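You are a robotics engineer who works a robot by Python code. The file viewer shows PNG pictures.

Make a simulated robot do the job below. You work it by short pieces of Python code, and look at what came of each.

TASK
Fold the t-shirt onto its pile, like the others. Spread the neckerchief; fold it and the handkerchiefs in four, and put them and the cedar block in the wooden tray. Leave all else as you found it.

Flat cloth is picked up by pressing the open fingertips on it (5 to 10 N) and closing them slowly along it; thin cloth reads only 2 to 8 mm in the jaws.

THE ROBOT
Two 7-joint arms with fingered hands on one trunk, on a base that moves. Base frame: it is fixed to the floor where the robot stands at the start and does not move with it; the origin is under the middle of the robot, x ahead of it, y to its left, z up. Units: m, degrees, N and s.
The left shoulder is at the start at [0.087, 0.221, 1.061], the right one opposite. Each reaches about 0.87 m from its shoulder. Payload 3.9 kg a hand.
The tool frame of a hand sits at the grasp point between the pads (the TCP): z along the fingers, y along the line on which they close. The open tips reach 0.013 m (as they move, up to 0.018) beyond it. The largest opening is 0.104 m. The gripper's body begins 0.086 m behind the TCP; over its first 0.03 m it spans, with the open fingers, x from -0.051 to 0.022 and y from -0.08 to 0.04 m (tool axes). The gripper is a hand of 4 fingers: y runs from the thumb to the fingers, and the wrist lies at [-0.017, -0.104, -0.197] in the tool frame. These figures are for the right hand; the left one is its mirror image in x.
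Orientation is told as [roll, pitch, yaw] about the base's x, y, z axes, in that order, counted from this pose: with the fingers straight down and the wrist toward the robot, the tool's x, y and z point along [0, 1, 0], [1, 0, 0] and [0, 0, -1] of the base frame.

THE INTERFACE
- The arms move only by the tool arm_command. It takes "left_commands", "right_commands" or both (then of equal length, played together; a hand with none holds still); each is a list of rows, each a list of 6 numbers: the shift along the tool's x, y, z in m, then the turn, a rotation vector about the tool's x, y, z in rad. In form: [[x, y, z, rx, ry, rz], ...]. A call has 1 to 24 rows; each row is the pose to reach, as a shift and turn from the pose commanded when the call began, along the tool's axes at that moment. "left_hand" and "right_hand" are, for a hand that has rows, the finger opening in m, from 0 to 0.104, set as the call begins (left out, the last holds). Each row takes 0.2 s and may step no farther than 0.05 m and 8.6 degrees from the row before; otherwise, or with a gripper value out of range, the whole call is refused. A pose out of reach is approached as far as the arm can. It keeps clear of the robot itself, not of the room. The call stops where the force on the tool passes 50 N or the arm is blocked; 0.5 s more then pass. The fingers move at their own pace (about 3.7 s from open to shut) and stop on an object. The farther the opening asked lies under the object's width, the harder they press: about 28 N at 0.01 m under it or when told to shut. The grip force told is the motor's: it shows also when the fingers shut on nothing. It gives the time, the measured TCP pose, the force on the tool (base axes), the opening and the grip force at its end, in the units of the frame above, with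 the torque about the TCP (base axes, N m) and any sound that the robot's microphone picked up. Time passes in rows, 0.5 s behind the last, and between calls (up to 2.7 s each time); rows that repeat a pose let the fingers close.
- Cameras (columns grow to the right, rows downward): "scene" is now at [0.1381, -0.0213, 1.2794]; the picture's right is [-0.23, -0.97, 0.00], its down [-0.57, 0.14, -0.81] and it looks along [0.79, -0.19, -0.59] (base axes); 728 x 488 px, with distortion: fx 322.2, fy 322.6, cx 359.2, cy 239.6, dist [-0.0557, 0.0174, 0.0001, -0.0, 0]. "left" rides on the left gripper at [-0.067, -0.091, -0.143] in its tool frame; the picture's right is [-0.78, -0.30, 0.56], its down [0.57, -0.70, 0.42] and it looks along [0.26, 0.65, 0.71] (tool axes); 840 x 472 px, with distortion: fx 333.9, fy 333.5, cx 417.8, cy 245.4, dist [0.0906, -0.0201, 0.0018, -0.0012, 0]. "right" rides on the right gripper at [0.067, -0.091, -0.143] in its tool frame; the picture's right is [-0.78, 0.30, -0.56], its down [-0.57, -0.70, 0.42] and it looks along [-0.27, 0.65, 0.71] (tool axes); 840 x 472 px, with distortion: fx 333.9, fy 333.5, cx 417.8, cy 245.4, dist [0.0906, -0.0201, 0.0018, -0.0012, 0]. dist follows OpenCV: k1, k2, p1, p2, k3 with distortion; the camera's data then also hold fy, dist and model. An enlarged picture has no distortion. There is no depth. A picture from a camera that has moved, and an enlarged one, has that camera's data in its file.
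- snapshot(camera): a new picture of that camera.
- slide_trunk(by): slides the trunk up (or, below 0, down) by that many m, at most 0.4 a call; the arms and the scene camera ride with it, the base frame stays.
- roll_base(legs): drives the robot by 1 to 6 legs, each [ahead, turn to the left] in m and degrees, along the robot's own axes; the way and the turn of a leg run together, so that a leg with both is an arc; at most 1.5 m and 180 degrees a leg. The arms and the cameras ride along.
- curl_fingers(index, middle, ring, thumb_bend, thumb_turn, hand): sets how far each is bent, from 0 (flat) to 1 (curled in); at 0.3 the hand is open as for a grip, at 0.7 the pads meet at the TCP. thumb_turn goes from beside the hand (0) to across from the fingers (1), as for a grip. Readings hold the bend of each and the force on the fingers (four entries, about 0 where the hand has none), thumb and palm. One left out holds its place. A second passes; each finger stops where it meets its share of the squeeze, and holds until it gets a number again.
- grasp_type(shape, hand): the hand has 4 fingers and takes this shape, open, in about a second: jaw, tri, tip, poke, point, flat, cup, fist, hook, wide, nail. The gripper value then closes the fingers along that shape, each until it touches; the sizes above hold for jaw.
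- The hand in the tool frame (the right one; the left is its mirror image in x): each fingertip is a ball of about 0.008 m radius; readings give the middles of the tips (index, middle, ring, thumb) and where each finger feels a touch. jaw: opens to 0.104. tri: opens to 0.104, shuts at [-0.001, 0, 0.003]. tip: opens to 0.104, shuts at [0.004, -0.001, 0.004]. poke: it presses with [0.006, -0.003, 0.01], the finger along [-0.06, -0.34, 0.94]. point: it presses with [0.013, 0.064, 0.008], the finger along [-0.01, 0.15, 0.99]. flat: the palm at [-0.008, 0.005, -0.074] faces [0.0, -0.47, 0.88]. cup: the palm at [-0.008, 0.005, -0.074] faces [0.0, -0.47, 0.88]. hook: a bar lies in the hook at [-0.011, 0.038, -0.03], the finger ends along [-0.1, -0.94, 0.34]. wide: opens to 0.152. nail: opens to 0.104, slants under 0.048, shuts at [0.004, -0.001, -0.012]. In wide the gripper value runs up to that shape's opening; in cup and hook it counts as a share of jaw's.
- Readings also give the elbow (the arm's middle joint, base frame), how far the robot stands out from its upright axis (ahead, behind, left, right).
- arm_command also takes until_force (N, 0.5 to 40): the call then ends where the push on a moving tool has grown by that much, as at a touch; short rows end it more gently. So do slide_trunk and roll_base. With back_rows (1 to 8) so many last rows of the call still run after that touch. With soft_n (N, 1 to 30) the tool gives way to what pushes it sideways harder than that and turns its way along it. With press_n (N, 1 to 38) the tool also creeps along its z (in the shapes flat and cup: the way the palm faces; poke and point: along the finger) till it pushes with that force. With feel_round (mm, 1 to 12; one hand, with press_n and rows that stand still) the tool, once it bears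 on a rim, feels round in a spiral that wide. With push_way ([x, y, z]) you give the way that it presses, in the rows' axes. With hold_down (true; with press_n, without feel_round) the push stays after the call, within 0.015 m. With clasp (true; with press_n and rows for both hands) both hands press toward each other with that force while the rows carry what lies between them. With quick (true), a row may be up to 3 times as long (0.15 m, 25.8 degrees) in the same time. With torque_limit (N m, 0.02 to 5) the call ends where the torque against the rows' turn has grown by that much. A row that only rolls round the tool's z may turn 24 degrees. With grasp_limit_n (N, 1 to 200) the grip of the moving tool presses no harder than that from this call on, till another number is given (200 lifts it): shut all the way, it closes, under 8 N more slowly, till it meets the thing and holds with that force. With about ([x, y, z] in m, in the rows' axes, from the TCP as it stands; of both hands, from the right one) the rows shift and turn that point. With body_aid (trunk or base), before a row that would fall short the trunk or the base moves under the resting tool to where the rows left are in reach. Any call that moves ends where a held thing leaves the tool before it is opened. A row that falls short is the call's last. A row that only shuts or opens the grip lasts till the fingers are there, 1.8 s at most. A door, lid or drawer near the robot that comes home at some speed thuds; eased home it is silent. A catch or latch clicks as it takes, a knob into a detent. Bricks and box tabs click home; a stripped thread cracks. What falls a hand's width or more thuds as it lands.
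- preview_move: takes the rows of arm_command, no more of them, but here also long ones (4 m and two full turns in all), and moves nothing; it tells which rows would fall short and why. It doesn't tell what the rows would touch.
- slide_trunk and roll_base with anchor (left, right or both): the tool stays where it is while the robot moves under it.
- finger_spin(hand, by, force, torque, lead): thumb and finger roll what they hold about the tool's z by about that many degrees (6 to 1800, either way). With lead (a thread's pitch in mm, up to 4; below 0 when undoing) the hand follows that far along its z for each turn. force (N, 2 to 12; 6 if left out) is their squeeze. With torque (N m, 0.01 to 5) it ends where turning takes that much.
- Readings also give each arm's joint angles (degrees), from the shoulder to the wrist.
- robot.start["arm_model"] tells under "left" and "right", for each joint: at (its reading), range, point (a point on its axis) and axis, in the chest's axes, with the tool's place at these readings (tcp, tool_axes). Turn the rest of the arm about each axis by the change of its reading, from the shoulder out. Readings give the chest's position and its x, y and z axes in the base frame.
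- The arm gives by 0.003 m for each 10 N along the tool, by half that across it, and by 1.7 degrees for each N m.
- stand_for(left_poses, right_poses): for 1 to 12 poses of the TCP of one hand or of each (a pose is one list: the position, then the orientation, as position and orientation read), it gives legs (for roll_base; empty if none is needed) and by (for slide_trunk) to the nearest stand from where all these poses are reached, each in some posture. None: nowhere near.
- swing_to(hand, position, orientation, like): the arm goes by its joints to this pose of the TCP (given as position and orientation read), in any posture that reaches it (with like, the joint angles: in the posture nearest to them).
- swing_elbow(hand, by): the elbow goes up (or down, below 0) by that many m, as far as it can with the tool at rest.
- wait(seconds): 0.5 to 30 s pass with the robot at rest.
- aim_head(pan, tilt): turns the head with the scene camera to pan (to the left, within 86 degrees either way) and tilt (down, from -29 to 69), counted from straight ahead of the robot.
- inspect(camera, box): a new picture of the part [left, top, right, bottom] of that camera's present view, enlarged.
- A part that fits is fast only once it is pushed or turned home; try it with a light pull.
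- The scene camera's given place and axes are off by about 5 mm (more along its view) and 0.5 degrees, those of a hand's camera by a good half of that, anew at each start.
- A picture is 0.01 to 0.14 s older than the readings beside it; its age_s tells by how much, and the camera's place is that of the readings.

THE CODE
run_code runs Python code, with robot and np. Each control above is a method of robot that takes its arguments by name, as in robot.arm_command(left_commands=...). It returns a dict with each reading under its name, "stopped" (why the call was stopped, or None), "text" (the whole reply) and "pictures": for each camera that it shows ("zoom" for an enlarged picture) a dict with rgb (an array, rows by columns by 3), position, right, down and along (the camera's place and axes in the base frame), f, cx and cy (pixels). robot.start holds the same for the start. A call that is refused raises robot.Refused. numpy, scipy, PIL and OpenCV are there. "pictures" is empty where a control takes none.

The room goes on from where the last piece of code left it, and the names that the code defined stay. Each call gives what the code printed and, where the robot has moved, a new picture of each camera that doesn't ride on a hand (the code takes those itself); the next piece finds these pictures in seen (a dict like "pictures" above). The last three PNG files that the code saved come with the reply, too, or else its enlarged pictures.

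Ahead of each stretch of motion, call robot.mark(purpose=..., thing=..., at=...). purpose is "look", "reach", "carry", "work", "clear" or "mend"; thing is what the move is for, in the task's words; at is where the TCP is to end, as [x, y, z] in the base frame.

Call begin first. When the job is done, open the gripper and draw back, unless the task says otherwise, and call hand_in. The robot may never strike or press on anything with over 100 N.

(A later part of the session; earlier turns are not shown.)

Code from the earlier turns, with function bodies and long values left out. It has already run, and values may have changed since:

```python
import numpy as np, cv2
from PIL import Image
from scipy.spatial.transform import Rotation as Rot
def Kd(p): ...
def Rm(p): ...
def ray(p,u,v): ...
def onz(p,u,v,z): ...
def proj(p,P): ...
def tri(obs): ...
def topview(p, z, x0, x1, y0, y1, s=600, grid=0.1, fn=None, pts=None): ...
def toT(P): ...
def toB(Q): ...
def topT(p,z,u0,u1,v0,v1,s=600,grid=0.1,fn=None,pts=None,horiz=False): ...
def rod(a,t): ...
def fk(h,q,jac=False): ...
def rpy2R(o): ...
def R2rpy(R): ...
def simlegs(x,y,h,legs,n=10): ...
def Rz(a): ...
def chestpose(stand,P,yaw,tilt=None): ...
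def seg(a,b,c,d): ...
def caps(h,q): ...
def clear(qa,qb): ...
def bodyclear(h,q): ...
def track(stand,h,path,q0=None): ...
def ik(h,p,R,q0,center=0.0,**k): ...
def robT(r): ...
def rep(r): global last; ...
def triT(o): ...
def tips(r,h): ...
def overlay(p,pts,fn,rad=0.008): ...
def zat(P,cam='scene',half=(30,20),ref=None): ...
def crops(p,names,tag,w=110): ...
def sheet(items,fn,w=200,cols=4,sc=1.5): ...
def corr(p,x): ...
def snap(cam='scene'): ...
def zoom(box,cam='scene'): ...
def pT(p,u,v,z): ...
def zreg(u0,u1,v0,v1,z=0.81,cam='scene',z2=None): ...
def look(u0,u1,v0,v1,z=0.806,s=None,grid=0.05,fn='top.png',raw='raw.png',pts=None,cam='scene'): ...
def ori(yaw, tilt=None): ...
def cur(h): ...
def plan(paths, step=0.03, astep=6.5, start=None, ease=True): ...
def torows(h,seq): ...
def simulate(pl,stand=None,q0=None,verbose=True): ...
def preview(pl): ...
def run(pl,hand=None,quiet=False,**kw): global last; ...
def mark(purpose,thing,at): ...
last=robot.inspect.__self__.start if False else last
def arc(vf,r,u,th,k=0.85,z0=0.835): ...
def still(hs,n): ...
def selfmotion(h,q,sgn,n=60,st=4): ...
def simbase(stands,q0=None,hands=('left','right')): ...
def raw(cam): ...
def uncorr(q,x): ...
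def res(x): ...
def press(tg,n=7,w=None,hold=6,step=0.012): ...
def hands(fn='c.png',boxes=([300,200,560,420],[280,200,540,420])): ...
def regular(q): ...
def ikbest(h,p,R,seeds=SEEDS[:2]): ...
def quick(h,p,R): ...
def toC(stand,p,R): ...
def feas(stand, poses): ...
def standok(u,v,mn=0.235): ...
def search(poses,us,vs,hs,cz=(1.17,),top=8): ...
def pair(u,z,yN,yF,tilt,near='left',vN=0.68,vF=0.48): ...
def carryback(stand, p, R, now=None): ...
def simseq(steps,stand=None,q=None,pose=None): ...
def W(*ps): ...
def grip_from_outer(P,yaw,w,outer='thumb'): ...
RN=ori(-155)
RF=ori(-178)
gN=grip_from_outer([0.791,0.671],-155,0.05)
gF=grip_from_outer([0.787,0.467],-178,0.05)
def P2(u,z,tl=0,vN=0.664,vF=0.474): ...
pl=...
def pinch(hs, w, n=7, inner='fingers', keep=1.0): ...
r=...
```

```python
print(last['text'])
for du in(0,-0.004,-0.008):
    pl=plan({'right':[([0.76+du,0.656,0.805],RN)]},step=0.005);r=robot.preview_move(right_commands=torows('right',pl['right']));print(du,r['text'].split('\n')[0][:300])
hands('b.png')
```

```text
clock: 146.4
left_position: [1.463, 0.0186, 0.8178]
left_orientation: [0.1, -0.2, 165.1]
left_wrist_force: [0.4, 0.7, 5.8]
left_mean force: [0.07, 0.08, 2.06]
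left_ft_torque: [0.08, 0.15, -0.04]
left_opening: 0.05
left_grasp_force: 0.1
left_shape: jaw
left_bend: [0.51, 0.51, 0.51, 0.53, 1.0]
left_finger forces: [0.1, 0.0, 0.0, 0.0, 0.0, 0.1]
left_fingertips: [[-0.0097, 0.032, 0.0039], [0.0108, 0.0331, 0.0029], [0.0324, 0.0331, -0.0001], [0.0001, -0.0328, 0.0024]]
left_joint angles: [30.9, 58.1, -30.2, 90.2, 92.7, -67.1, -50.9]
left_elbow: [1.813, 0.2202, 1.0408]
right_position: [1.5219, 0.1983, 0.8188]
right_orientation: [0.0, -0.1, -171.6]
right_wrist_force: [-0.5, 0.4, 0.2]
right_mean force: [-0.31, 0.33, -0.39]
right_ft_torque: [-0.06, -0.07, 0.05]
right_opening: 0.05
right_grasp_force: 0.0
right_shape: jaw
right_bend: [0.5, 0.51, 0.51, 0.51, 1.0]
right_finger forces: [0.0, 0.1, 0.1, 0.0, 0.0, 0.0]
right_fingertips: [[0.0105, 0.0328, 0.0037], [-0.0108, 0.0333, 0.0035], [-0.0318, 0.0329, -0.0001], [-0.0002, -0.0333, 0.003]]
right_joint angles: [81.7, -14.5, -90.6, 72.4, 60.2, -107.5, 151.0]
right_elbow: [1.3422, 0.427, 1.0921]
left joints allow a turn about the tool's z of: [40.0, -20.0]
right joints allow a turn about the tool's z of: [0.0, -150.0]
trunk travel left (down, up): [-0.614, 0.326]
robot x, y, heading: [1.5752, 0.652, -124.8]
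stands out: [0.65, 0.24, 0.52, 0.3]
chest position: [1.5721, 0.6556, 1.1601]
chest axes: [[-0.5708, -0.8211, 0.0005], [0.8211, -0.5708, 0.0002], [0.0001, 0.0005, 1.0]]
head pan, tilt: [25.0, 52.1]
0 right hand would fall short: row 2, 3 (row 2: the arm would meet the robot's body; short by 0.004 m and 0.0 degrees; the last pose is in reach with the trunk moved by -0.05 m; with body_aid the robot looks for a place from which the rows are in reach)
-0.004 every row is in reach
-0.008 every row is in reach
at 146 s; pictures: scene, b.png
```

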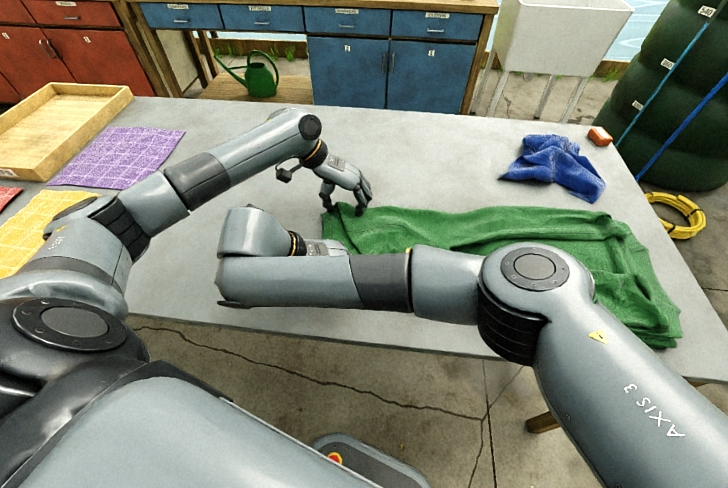

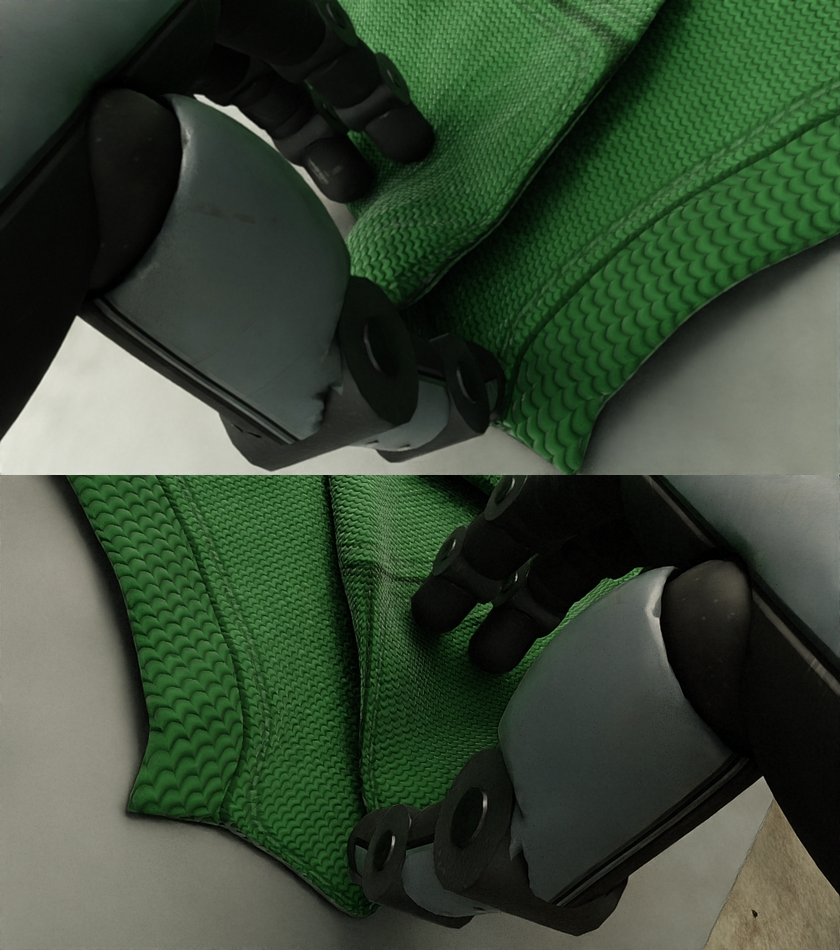

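```python
pl=plan({'right':[([0.756,0.656,0.816],RN)]},step=0.005);pl['right']+=[pl['right'][-1]]*4
r=run(pl,press_n=8)
if abs(r['right_wrist_force'][2])>4 and abs(r['left_wrist_force'][2])>3:
    mark('work','t-shirt',[0.735,0.65,0.815])
    r=pinch(['left','right'],0.05,n=8)
    hands('b.png')
```

```text
t 147.9 stopped None stand [   0.681    1.106 -108.15     1.16 ]
  left [0.755 0.468 0.818] [   0.   -0. -178.] F [-0.9, -0.3, 6.0] open 0.0497 grip 0.0 fing [0.0, 0.1, 0.1, 0.0, 0.1, 0.0] q [31, 58, -30, 90, 93, -67, -51]
  right [0.757 0.657 0.814] [   0.   -0. -155.] F [1.2, 0.2, 8.5] open 0.0497 grip 0.0 fing [0.0, 0.0, 0.0, 0.0, 0.0, 0.0] q [81, -14, -91, 72, 60, -107, 151]
  * left_mean force [-0.63, -0.28, 5.68]
  * right_mean force [1.06, 0.56, 7.58]
  * right joints allow a turn about the tool's z of [0.0, -150.0]
t 150.6 stopped None stand [   0.681    1.106 -108.15     1.16 ]
  left [0.729 0.468 0.817] [   0.    0. -178.] F [-1.3, 1.7, 7.8] open 0.0 grip 28.1 fing [0.0, 0.1, 0.1, 0.0, 0.0, 0.0] q [33, 55, -32, 90, 90, -66, -48]
  right [0.734 0.645 0.815] [   0.   -0. -155.] F [-0.2, -0.1, 7.2] open 0.0 grip 28.2 fing [0.1, 0.0, 0.0, 0.0, 0.0, 0.1] q [81, -10, -91, 76, 59, -107, 150]
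  * left_mean force [-0.81, 1.91, 8.09]
  * right_mean force [-0.59, -1.15, 8.72]
  * left joints allow a turn about the tool's z of [50.0, -20.0]
  * right joints allow a turn about the tool's z of [10.0, -160.0]
   gap left 0.015
   gap right 0.0173
at 152 s; pictures: scene, b.png
```

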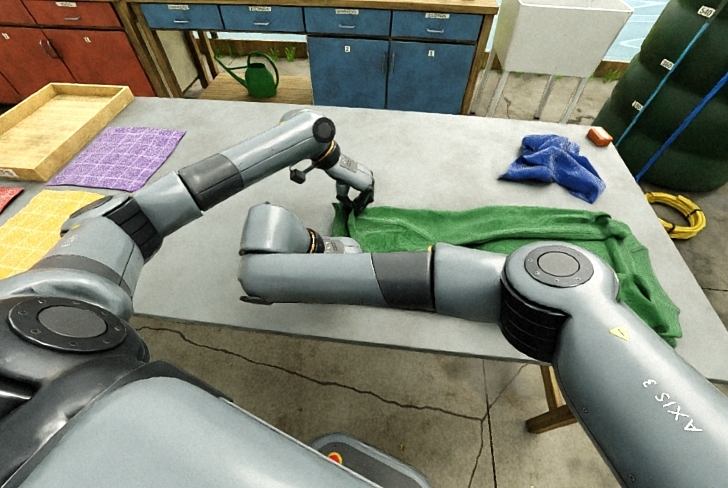

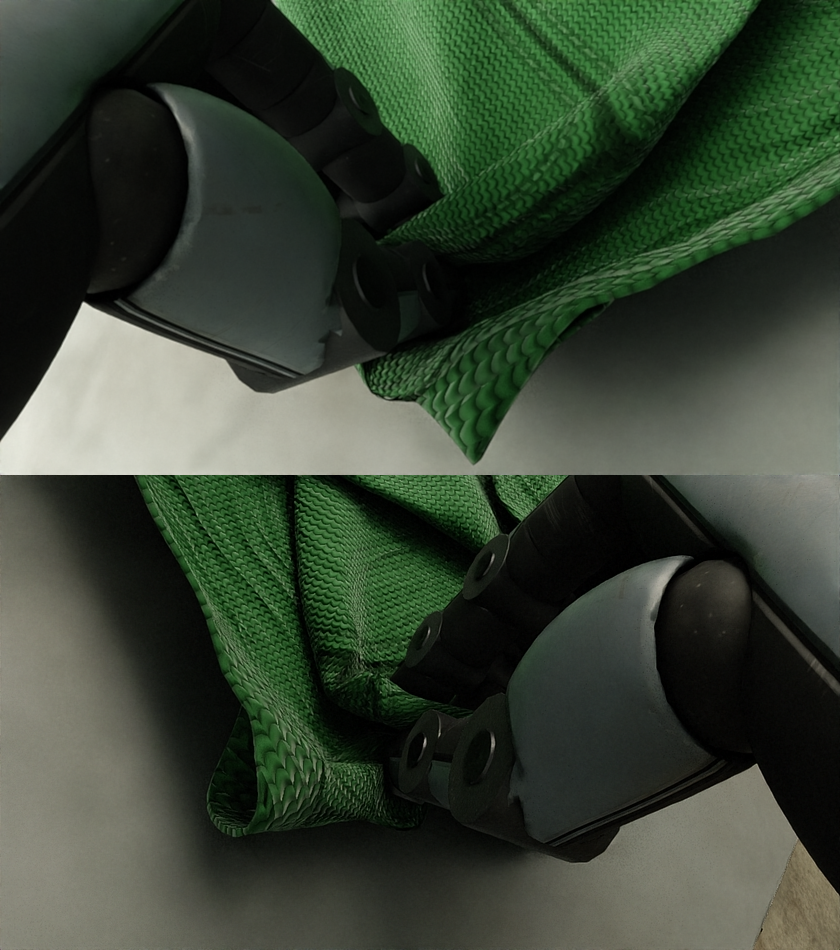

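```python
mark('work','t-shirt',[0.43,0.667,1.09])
pl=plan(W(P2(0.715,0.85,0,0.65,0.469),P2(0.66,0.925,0,0.655,0.471),P2(0.55,1.03,0,0.662,0.476),P2(0.43,1.09,0,0.667,0.481)),step=[0.015,0.026,0.03,0.03]);simulate(pl);r=preview(pl)
if 'every row' in r['text']:
    r=run(pl)
    for h in('left','right'): t=np.array(r[h+'_fingertips']);print('   gap',h,round((t[0,1]+t[1,1])/2-t[3,1],4))
    L=snap('left');R=snap('right')
    Image.fromarray(np.vstack([L['rgb'],R['rgb']])).save('c.png')
```

```text
left err mm [0, 0, 0, 0, 0, 0, 0, 0, 0, 0, 0, 0, 0, 0, 0, 0] q end [89, 31, -56, 65, 97, -71, -19]
right err mm [0, 0, 0, 0, 0, 0, 0, 0, 0, 0, 0, 0, 0, 0, 0, 0] q end [127, 62, -103, 129, 93, -92, 131]
arm clearance 0.034 body 0.138
preview: every row is in reach
left fingertips at the last pose, as now bent (base frame): [[1.15, 0.133, 1.079], [1.146, 0.116, 1.081], [1.143, 0.098, 1.084], [1.163, 0.122, 1.08]]
right fingertips at the last pose, as now bent (base frame): [[1.206, 0.295, 1.081], [1.2, 0.312, 1.081], [1.203, 0.331, 1.084], [1.22, 0.304, 1.082]]
t 155.6 stopped None stand [   0.681    1.106 -108.15     1.16 ]
  left [0.427 0.48  1.084] [   0.    0. -178.] F [0.6, 0.6, -0.8] open 0.0 grip 28.0 fing [0.0, 0.0, 0.1, 0.0, 0.0, 0.1] q [81, 26, -42, 66, 83, -80, -19]
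  right [0.43  0.666 1.084] [  -0.    0. -155.] F [-0.8, -0.6, -1.0] open 0.0 grip 27.5 fing [0.1, 0.1, 0.1, 0.0, 0.0, 0.0] q [114, 62, -91, 128, 88, -100, 132]
  * left joints allow a turn about the tool's z of [20.0, -30.0]
  * right joints allow a turn about the tool's z of [60.0, -240.0]
   gap left 0.0143
   gap right 0.0167
at 157 s; pictures: scene, c.png
```

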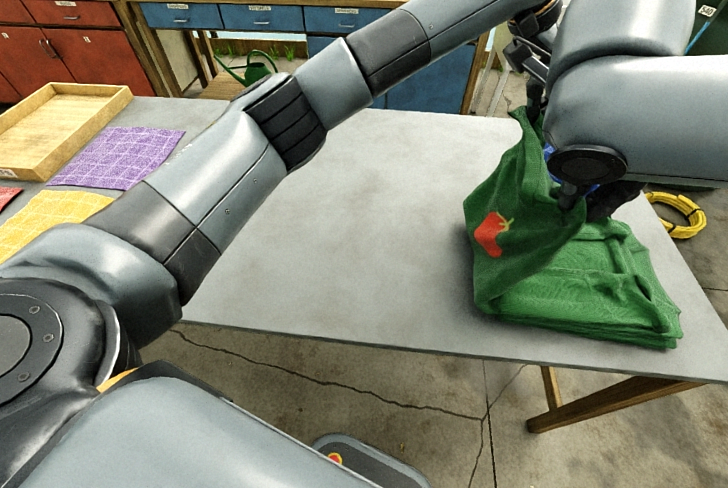

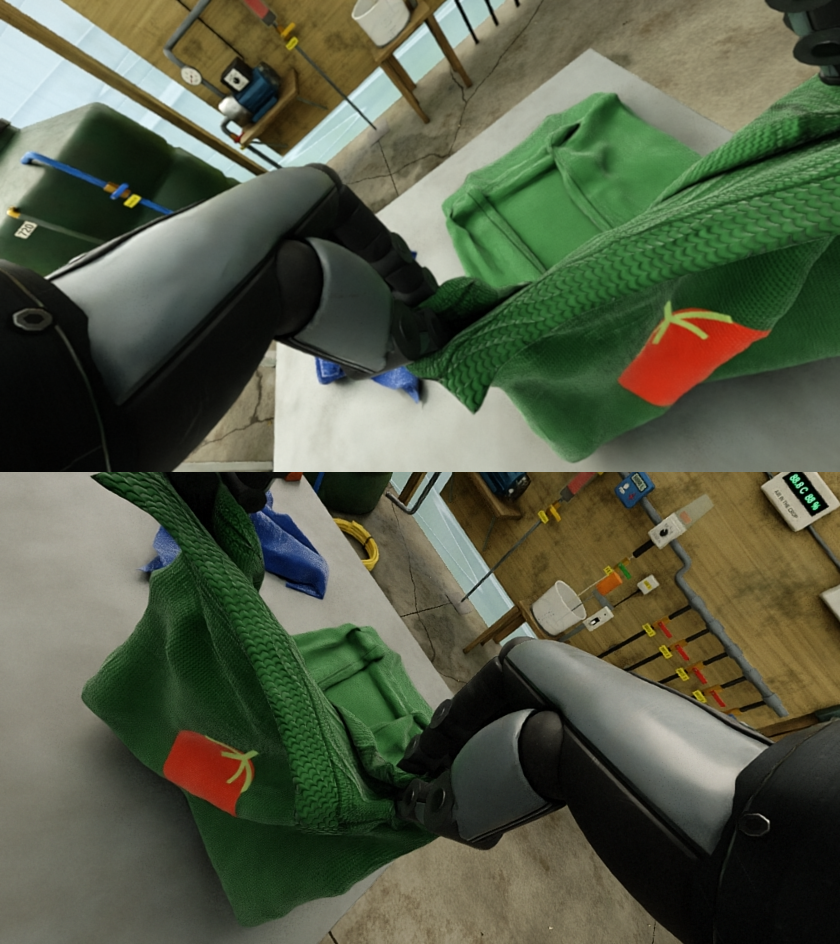

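```python
_=simseq([('arm',W(P2(0.39,1.085,2,0.668,0.482))),('base',[[0.11,-33]],('left','right')),('arm',W(P2(0.28,1.02,5,0.672,0.485),P2(0.17,0.885,10,0.673,0.486),P2(0.08,0.865,-10,0.673,0.486)))])
r=run(plan(W(P2(0.39,1.09,2,0.668,0.482)),step=0.02),quiet=True)
r=robot.roll_base(legs=[[0.11,-33]],anchor='both');rep(r)
pl=plan(W(P2(0.29,1.04,4,0.672,0.485),P2(0.21,0.95,7,0.673,0.486)),step=0.025);Q,E,_,_=simulate(pl);r=preview(pl)
if 'every row' in r['text'] and max(E['left'])<0.003:
    r=run(pl)
    L=snap('left');R=snap('right')
    Image.fromarray(np.vstack([L['rgb'],R['rgb']])).save('c.png')
    p=look(0.03,0.6,0.35,0.8,z=0.84,s=1400)
```

```text
arm stand [   0.68    1.11 -108.15    1.16] err 0.000 clr 0.047 body 0.171 jm 14 q2max [25, 69] [[93, 21, -56, 51, 95, -73, -22], [121, 70, -101, 130, 88, -92, 126]]
base stand [   0.62    1.02 -141.15    1.16] err 0.000 clr 0.047 body 0.117 jm 14 q2max [100, 69] [[46, 100, -29, 124, 106, -61, 5], [130, 33, -88, 121, 95, -84, 127]]
arm stand [   0.62    1.02 -141.15    1.16] err 0.000 clr 0.048 body 0.138 jm 20 q2max [89, 46] [[59, 35, -56, 68, 64, -40, 5], [68, 43, -84, 101, 27, -80, 98]]
t 165.2 stopped None stand [   0.611    1.016 -140.85     1.161]
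  left [0.386 0.482 1.09 ] [   0.    2. -178.] F [0.1, 0.3, -0.8] open 0.0 grip 28.3 fing [0.0, 0.1, 0.1, 0.0, 0.1, 0.0] q [28, 83, -4, 123, 95, -77, 7]
  right [0.392 0.668 1.09 ] [   1.    2. -155.] F [-0.1, 0.2, -0.9] open 0.0 grip 27.8 fing [0.0, 0.0, 0.1, 0.0, 0.1, 0.1] q [121, 31, -80, 120, 89, -93, 127]
left err mm [0, 0, 0, 0, 0, 0, 0, 0, 0, 0] q end [68, 61, -64, 97, 80, -59, 14]
right err mm [0, 0, 0, 0, 0, 0, 0, 0, 0, 0] q end [94, 47, -92, 120, 62, -78, 113]
arm clearance 0.048 body 0.127
preview: every row is in reach
left fingertips at the last pose, as now bent (base frame): [[0.941, 0.202, 0.945], [0.938, 0.184, 0.947], [0.934, 0.166, 0.95], [0.953, 0.191, 0.947]]
right fingertips at the last pose, as now bent (base frame): [[0.997, 0.365, 0.946], [0.992, 0.382, 0.945], [0.996, 0.401, 0.949], [1.011, 0.375, 0.948]]
t 168.9 stopped None stand [   0.611    1.016 -140.85     1.161]
  left [0.206 0.486 0.95 ] [   0.    7. -178.] F [0.5, 0.3, -0.5] open 0.0 grip 27.4 fing [0.0, 0.0, 0.0, 0.1, 0.1, 0.1] q [54, 50, -42, 95, 67, -73, 9]
  right [0.209 0.673 0.95 ] [   3.    6. -155.] F [0.0, -0.2, -0.6] open 0.0 grip 28.0 fing [0.0, 0.0, 0.0, 0.0, 0.0, 0.0] q [101, 47, -99, 119, 65, -72, 114]
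  * left joints allow a turn about the tool's z of [70.0, -50.0]
  * right joints allow a turn about the tool's z of [80.0, -70.0]
at 171 s; pictures: scene, c.png, raw.png, top.png
```

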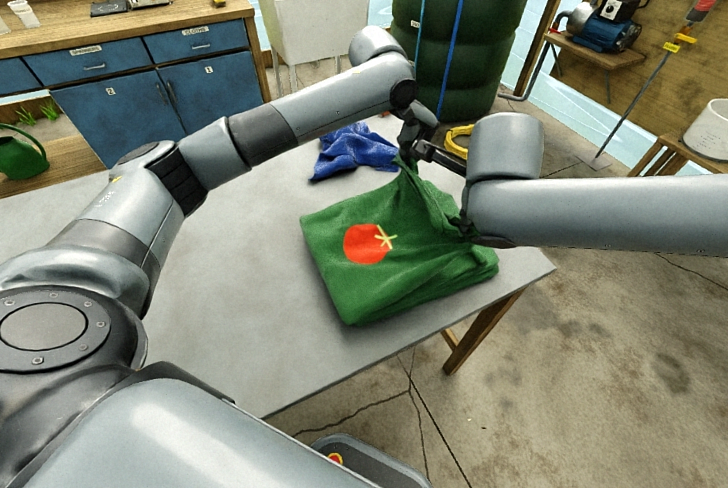

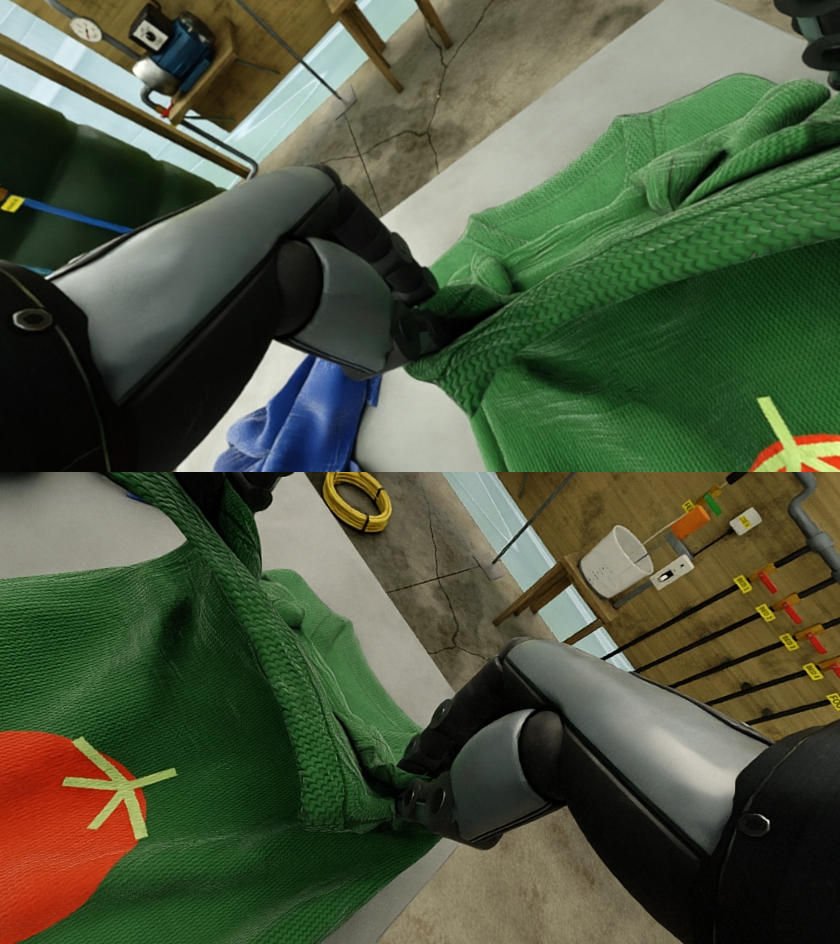

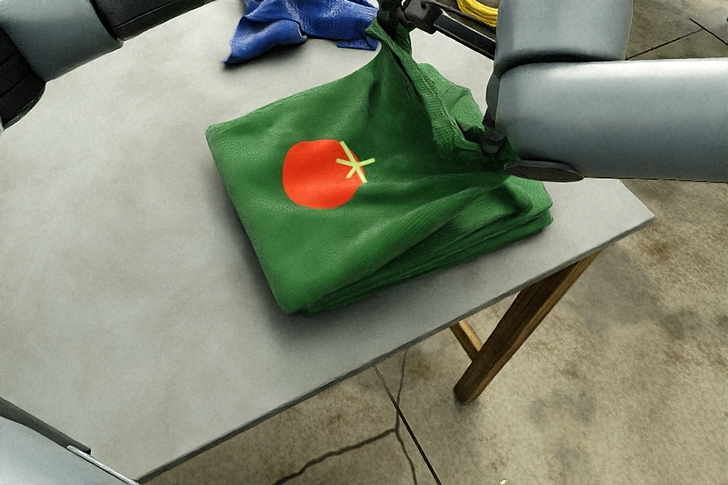

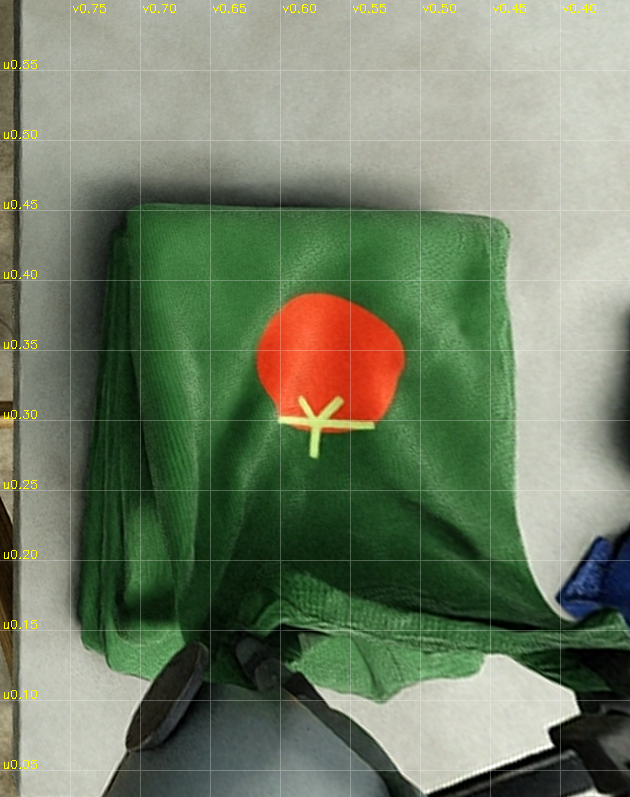

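```python
mark('work','t-shirt',[0.168,0.675,0.878])
r=run(plan(W(P2(0.183,0.918,6,0.674,0.487),P2(0.17,0.888,4,0.675,0.488)),step=0.014))
L=snap('left');R=snap('right')
Image.fromarray(np.vstack([L['rgb'],R['rgb']])).save('c.png')
p=look(0.03,0.55,0.38,0.78,z=0.862,s=1600)
```

```text
t 173.2 stopped None stand [   0.611    1.016 -140.85     1.161]
  left [0.164 0.488 0.888] [   0.    4. -178.] F [0.5, 0.5, 0.0] open 0.0 grip 28.1 fing [0.0, 0.0, 0.1, 0.0, 0.0, 0.1] q [53, 43, -46, 85, 62, -64, 6]
  right [0.17  0.676 0.888] [   2.    4. -155.] F [0.1, 0.2, -0.2] open 0.0 grip 28.3 fing [0.0, 0.1, 0.0, 0.1, 0.0, 0.0] q [94, 45, -104, 113, 55, -69, 115]
  * left joints allow a turn about the tool's z of [60.0, -50.0]
  * right joints allow a turn about the tool's z of [80.0, -60.0]
at 175 s; pictures: scene, c.png, raw.png, top.png
```

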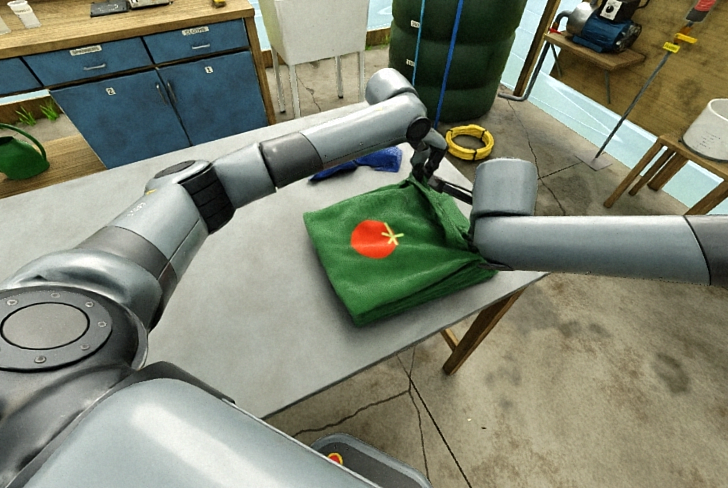

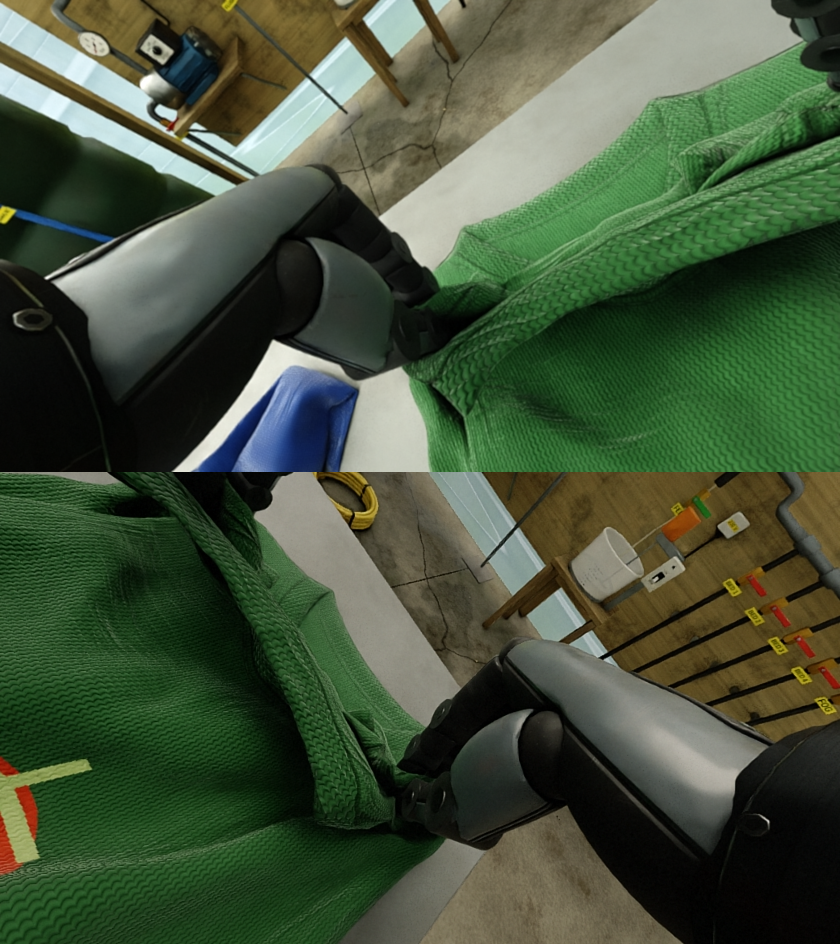

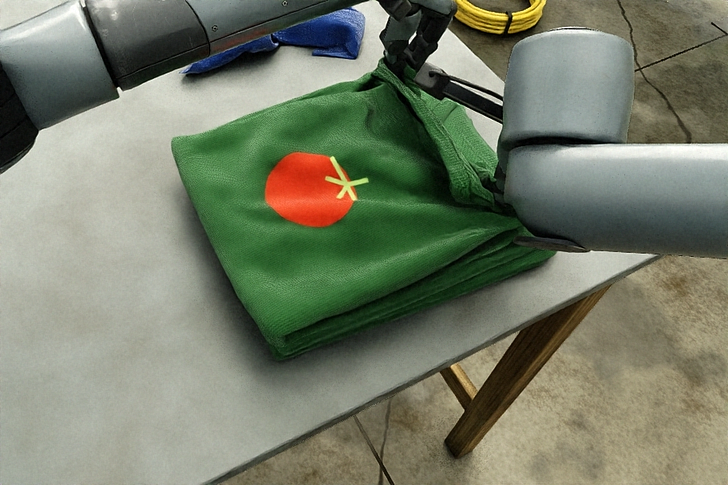

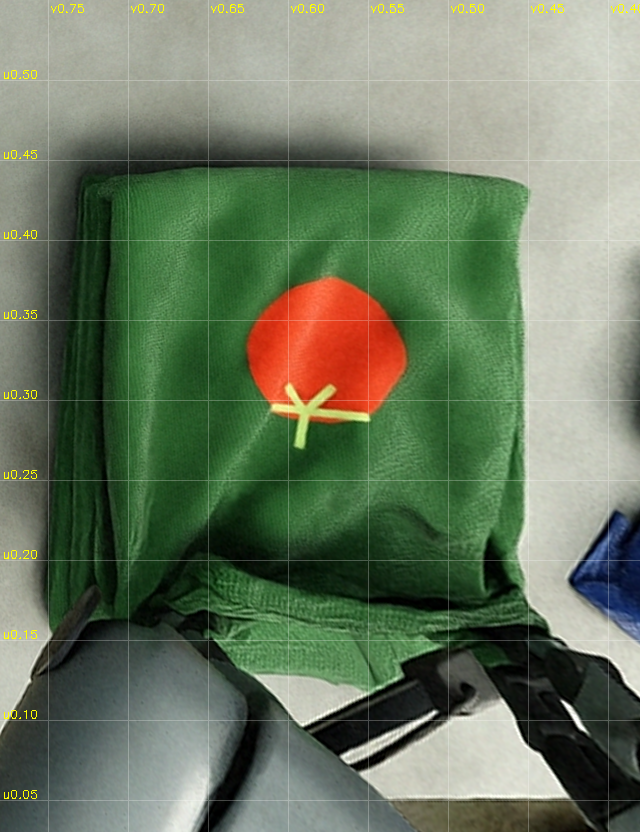

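```python
def pitch(R,a): return R@Rot.from_euler('x',a,degrees=True).as_matrix()   # a<0: thumb deeper
def by_thumb(P,R,w): return (np.array(P,float)-R@np.array([0,-(w/2+0.008),0.003]),R)
def thumbs(): return {h:toT(tips(last,h)[3]).round(3) for h in('left','right')}
print(thumbs())
RFs=pitch(ori(-178),-12);RNs=pitch(ori(-160),-12)
t=thumbs()
r=run(plan({'left':[(cur('left')[0]+[0,0,-0.008],ori(-178))],'right':[(cur('right')[0]+[0,0,-0.008],ori(-156))]},step=0.003));t=thumbs();print(t)
pl=plan({'left':[by_thumb(t['left']+[-0.03,0,-0.004],RFs,0.04)],'right':[by_thumb(t['right']+[-0.028,0.01,-0.004],RNs,0.04)]},step=0.0062)
print(len(pl['left']))
r=run(pl,hand=0.04,press_n=1.2);print(thumbs())
L=snap('left');R=snap('right')
Image.fromarray(np.vstack([L['rgb'],R['rgb']])).save('c.png')
p=look(0.03,0.55,0.38,0.78,z=0.862,s=1600)
```

```text
{'left': array([0.176, 0.488, 0.885]), 'right': array([0.18 , 0.681, 0.886])}
t 179.6 stopped None stand [   0.611    1.016 -140.85     1.16 ]
  left [0.166 0.488 0.881] [   0.    0. -178.] F [0.4, 0.3, 0.2] open 0.0 grip 27.8 fing [0.1, 0.1, 0.0, 0.1, 0.0, 0.0] q [50, 44, -45, 88, 60, -60, 7]
  right [0.17  0.675 0.881] [   0.    0. -156.] F [-0.2, -0.4, 0.0] open 0.0 grip 28.1 fing [0.0, 0.0, 0.0, 0.0, 0.0, 0.0] q [95, 43, -107, 114, 51, -71, 119]
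  * left joints allow a turn about the tool's z of [60.0, -50.0]
  * right joints allow a turn about the tool's z of [70.0, -80.0]
{'left': array([0.177, 0.488, 0.877]), 'right': array([0.18 , 0.68 , 0.878])}
8
t 182.0 stopped None stand [   0.611    1.016 -140.85     1.16 ]
  left [0.12  0.487 0.88 ] [  -0.  -12. -178.] F [0.4, 0.0, 0.0] open 0.04 grip 0.0 fing [0.1, 0.0, 0.0, 0.0, 0.1, 0.1] q [47, 40, -44, 84, 56, -46, 5]
  right [0.126 0.68  0.88 ] [  -0.  -12. -160.] F [0.1, 0.4, -0.6] open 0.041 grip 0.0 fing [0.1, 0.1, 0.0, 0.0, 0.1, 0.0] q [94, 42, -111, 112, 39, -77, 127]
  * left joints allow a turn about the tool's z of [60.0, -50.0]
  * right joints allow a turn about the tool's z of [70.0, -290.0]
{'left': array([0.148, 0.489, 0.871]), 'right': array([0.153, 0.69 , 0.871])}
at 183 s; pictures: scene, c.png, raw.png, top.png
```

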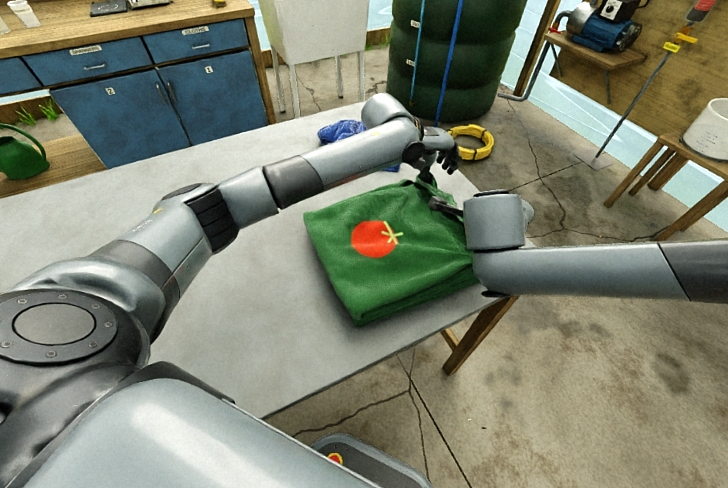

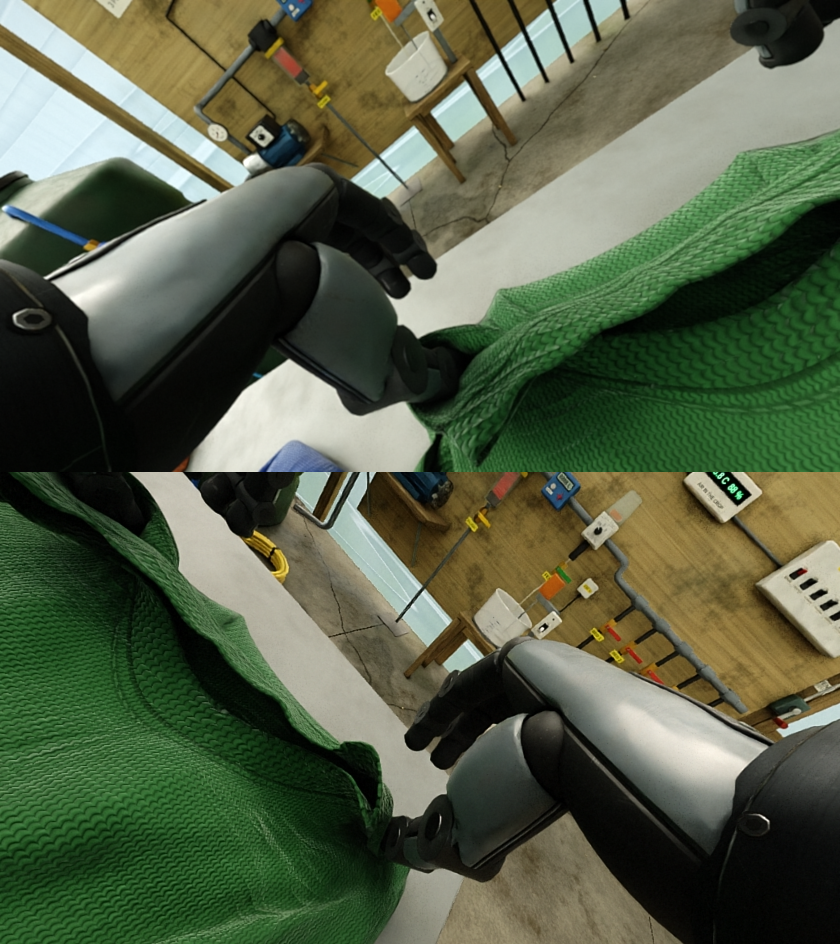

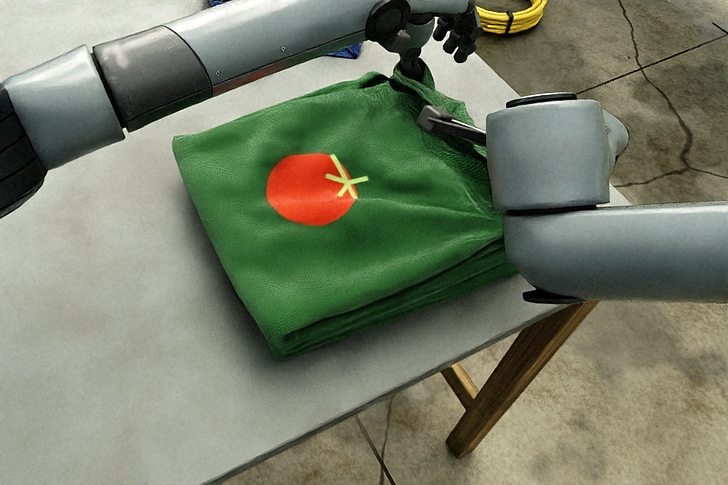

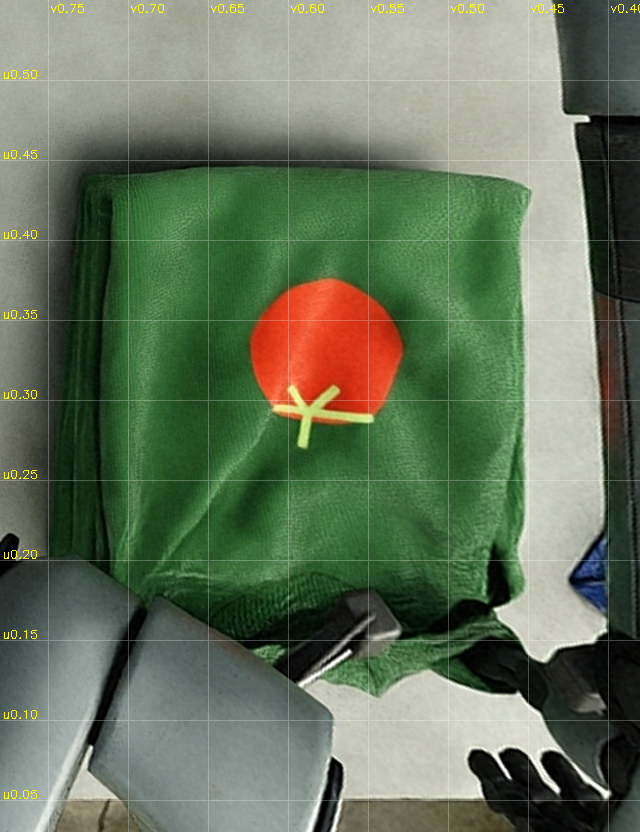

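```python
t=thumbs()
pl=plan({'left':[by_thumb(t['left']+[-0.025,0,-0.005],RFs,0.04),by_thumb(t['left']+[-0.055,-0.002,-0.016],RFs,0.04)],'right':[by_thumb(t['right']+[-0.025,0.003,-0.005],RNs,0.04),by_thumb(t['right']+[-0.055,0.005,-0.016],RNs,0.04)]},step=0.008)
r=run(pl);print(thumbs())
L=snap('left');R=snap('right')
Image.fromarray(np.vstack([L['rgb'],R['rgb']])).save('c.png')
p=look(0.03,0.55,0.38,0.78,z=0.862,s=1600)
```

```text
t 184.7 stopped None stand [   0.611    1.016 -140.85     1.162]
  left [0.066 0.486 0.865] [   0.  -12. -178.] F [0.9, 0.0, 0.0] open 0.04 grip 0.1 fing [0.1, 0.1, 0.0, 0.1, 0.1, 0.0] q [55, 30, -46, 67, 58, -43, 0]
  right [0.073 0.687 0.864] [   0.  -12. -160.] F [-0.1, 0.5, -0.6] open 0.041 grip 0.1 fing [0.1, 0.1, 0.1, 0.1, 0.0, 0.0] q [92, 45, -114, 106, 35, -69, 124]
  * left joints allow a turn about the tool's z of [30.0, -50.0]
  * right joints allow a turn about the tool's z of [90.0, -200.0]
{'left': array([0.094, 0.488, 0.856]), 'right': array([0.1  , 0.696, 0.856])}
at 187 s; pictures: scene, c.png, raw.png, top.png
```

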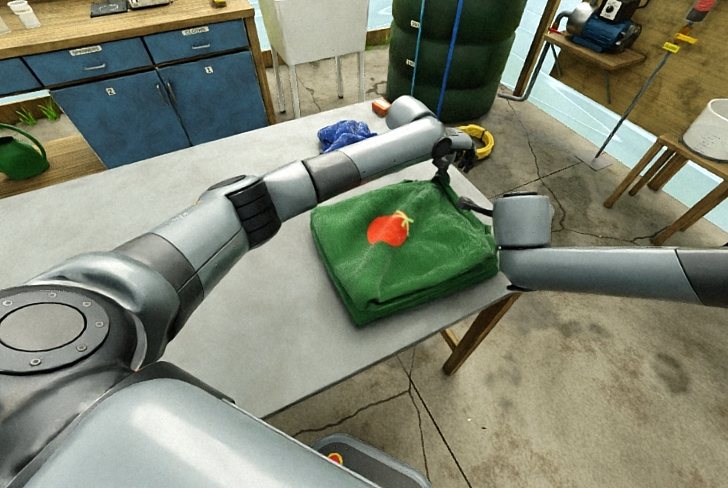

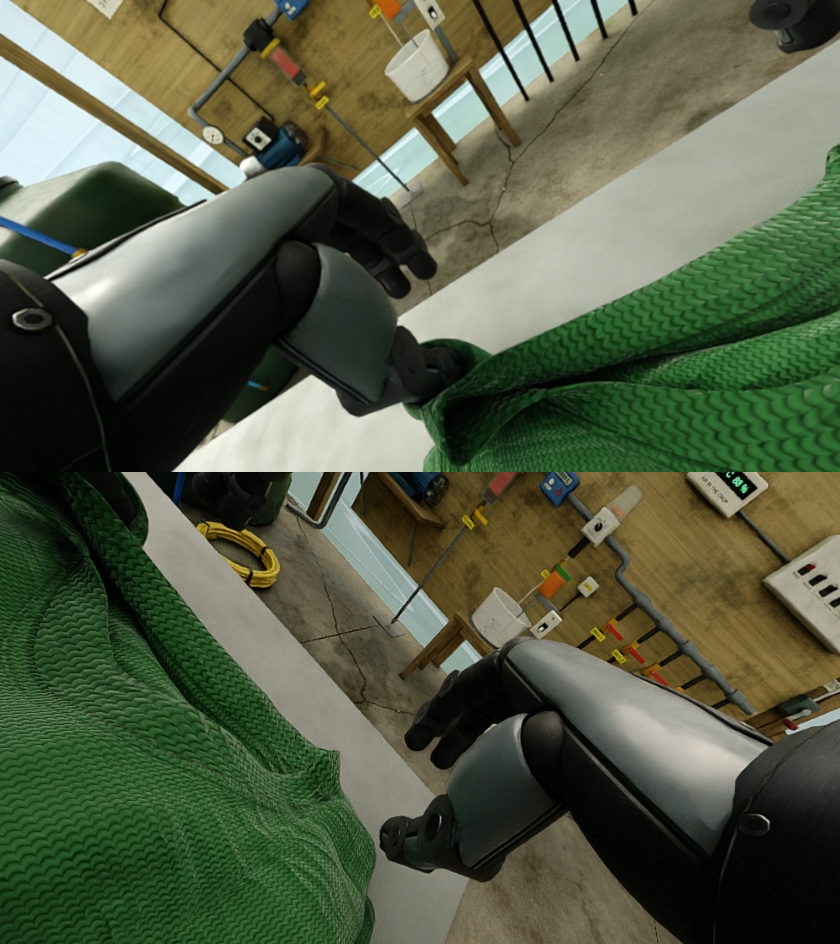

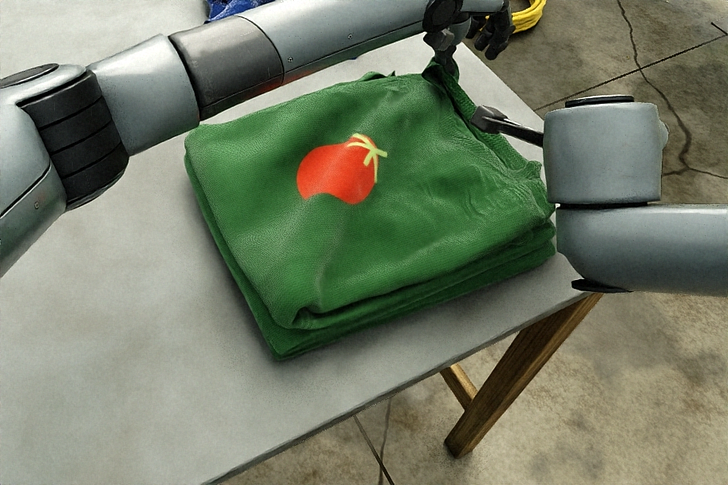

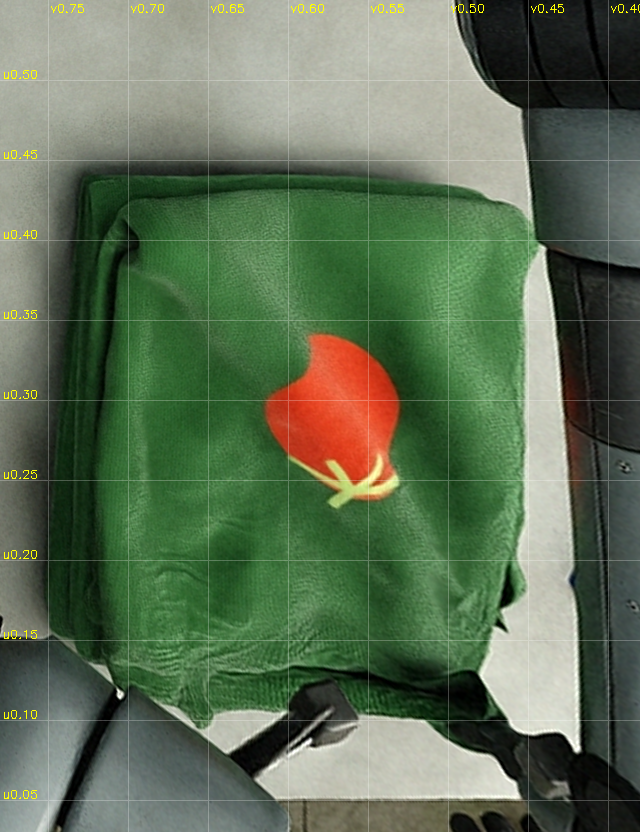

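```python
mark('clear','t-shirt',[0.07,0.486,0.93])
pl=plan({'left':[(cur('left')[0]+[0.006,0,0.025],RFs),([0.10,0.47,0.93],ori(-175))],'right':[(cur('right')[0]+[0,0.003,0.025],RNs),([0.09,0.72,0.93],ori(-155))]},step=[0.01,0.02])
r=run(pl)
L=snap('left');R=snap('right')
Image.fromarray(np.vstack([L['rgb'],R['rgb']])).save('c.png')
p=look(0.03,0.55,0.38,0.78,z=0.862,s=1600)
```

```text
t 189.8 stopped None stand [   0.611    1.016 -140.85     1.161]
  left [0.1   0.471 0.929] [   0.    0. -175.] F [0.5, -0.3, -0.2] open 0.0403 grip 0.1 fing [0.0, 0.0, 0.0, 0.0, 0.0, 0.1] q [62, 34, -46, 69, 61, -62, 5]
  right [0.091 0.719 0.93 ] [   0.   -0. -155.] F [-0.2, 0.3, -0.4] open 0.041 grip 0.0 fing [0.0, 0.0, 0.1, 0.1, 0.0, 0.1] q [99, 58, -108, 117, 54, -64, 108]
  * left joints allow a turn about the tool's z of [30.0, -100.0]
  * right joints allow a turn about the tool's z of [100.0, -50.0]
at 190 s; pictures: scene, c.png, raw.png, top.png
```

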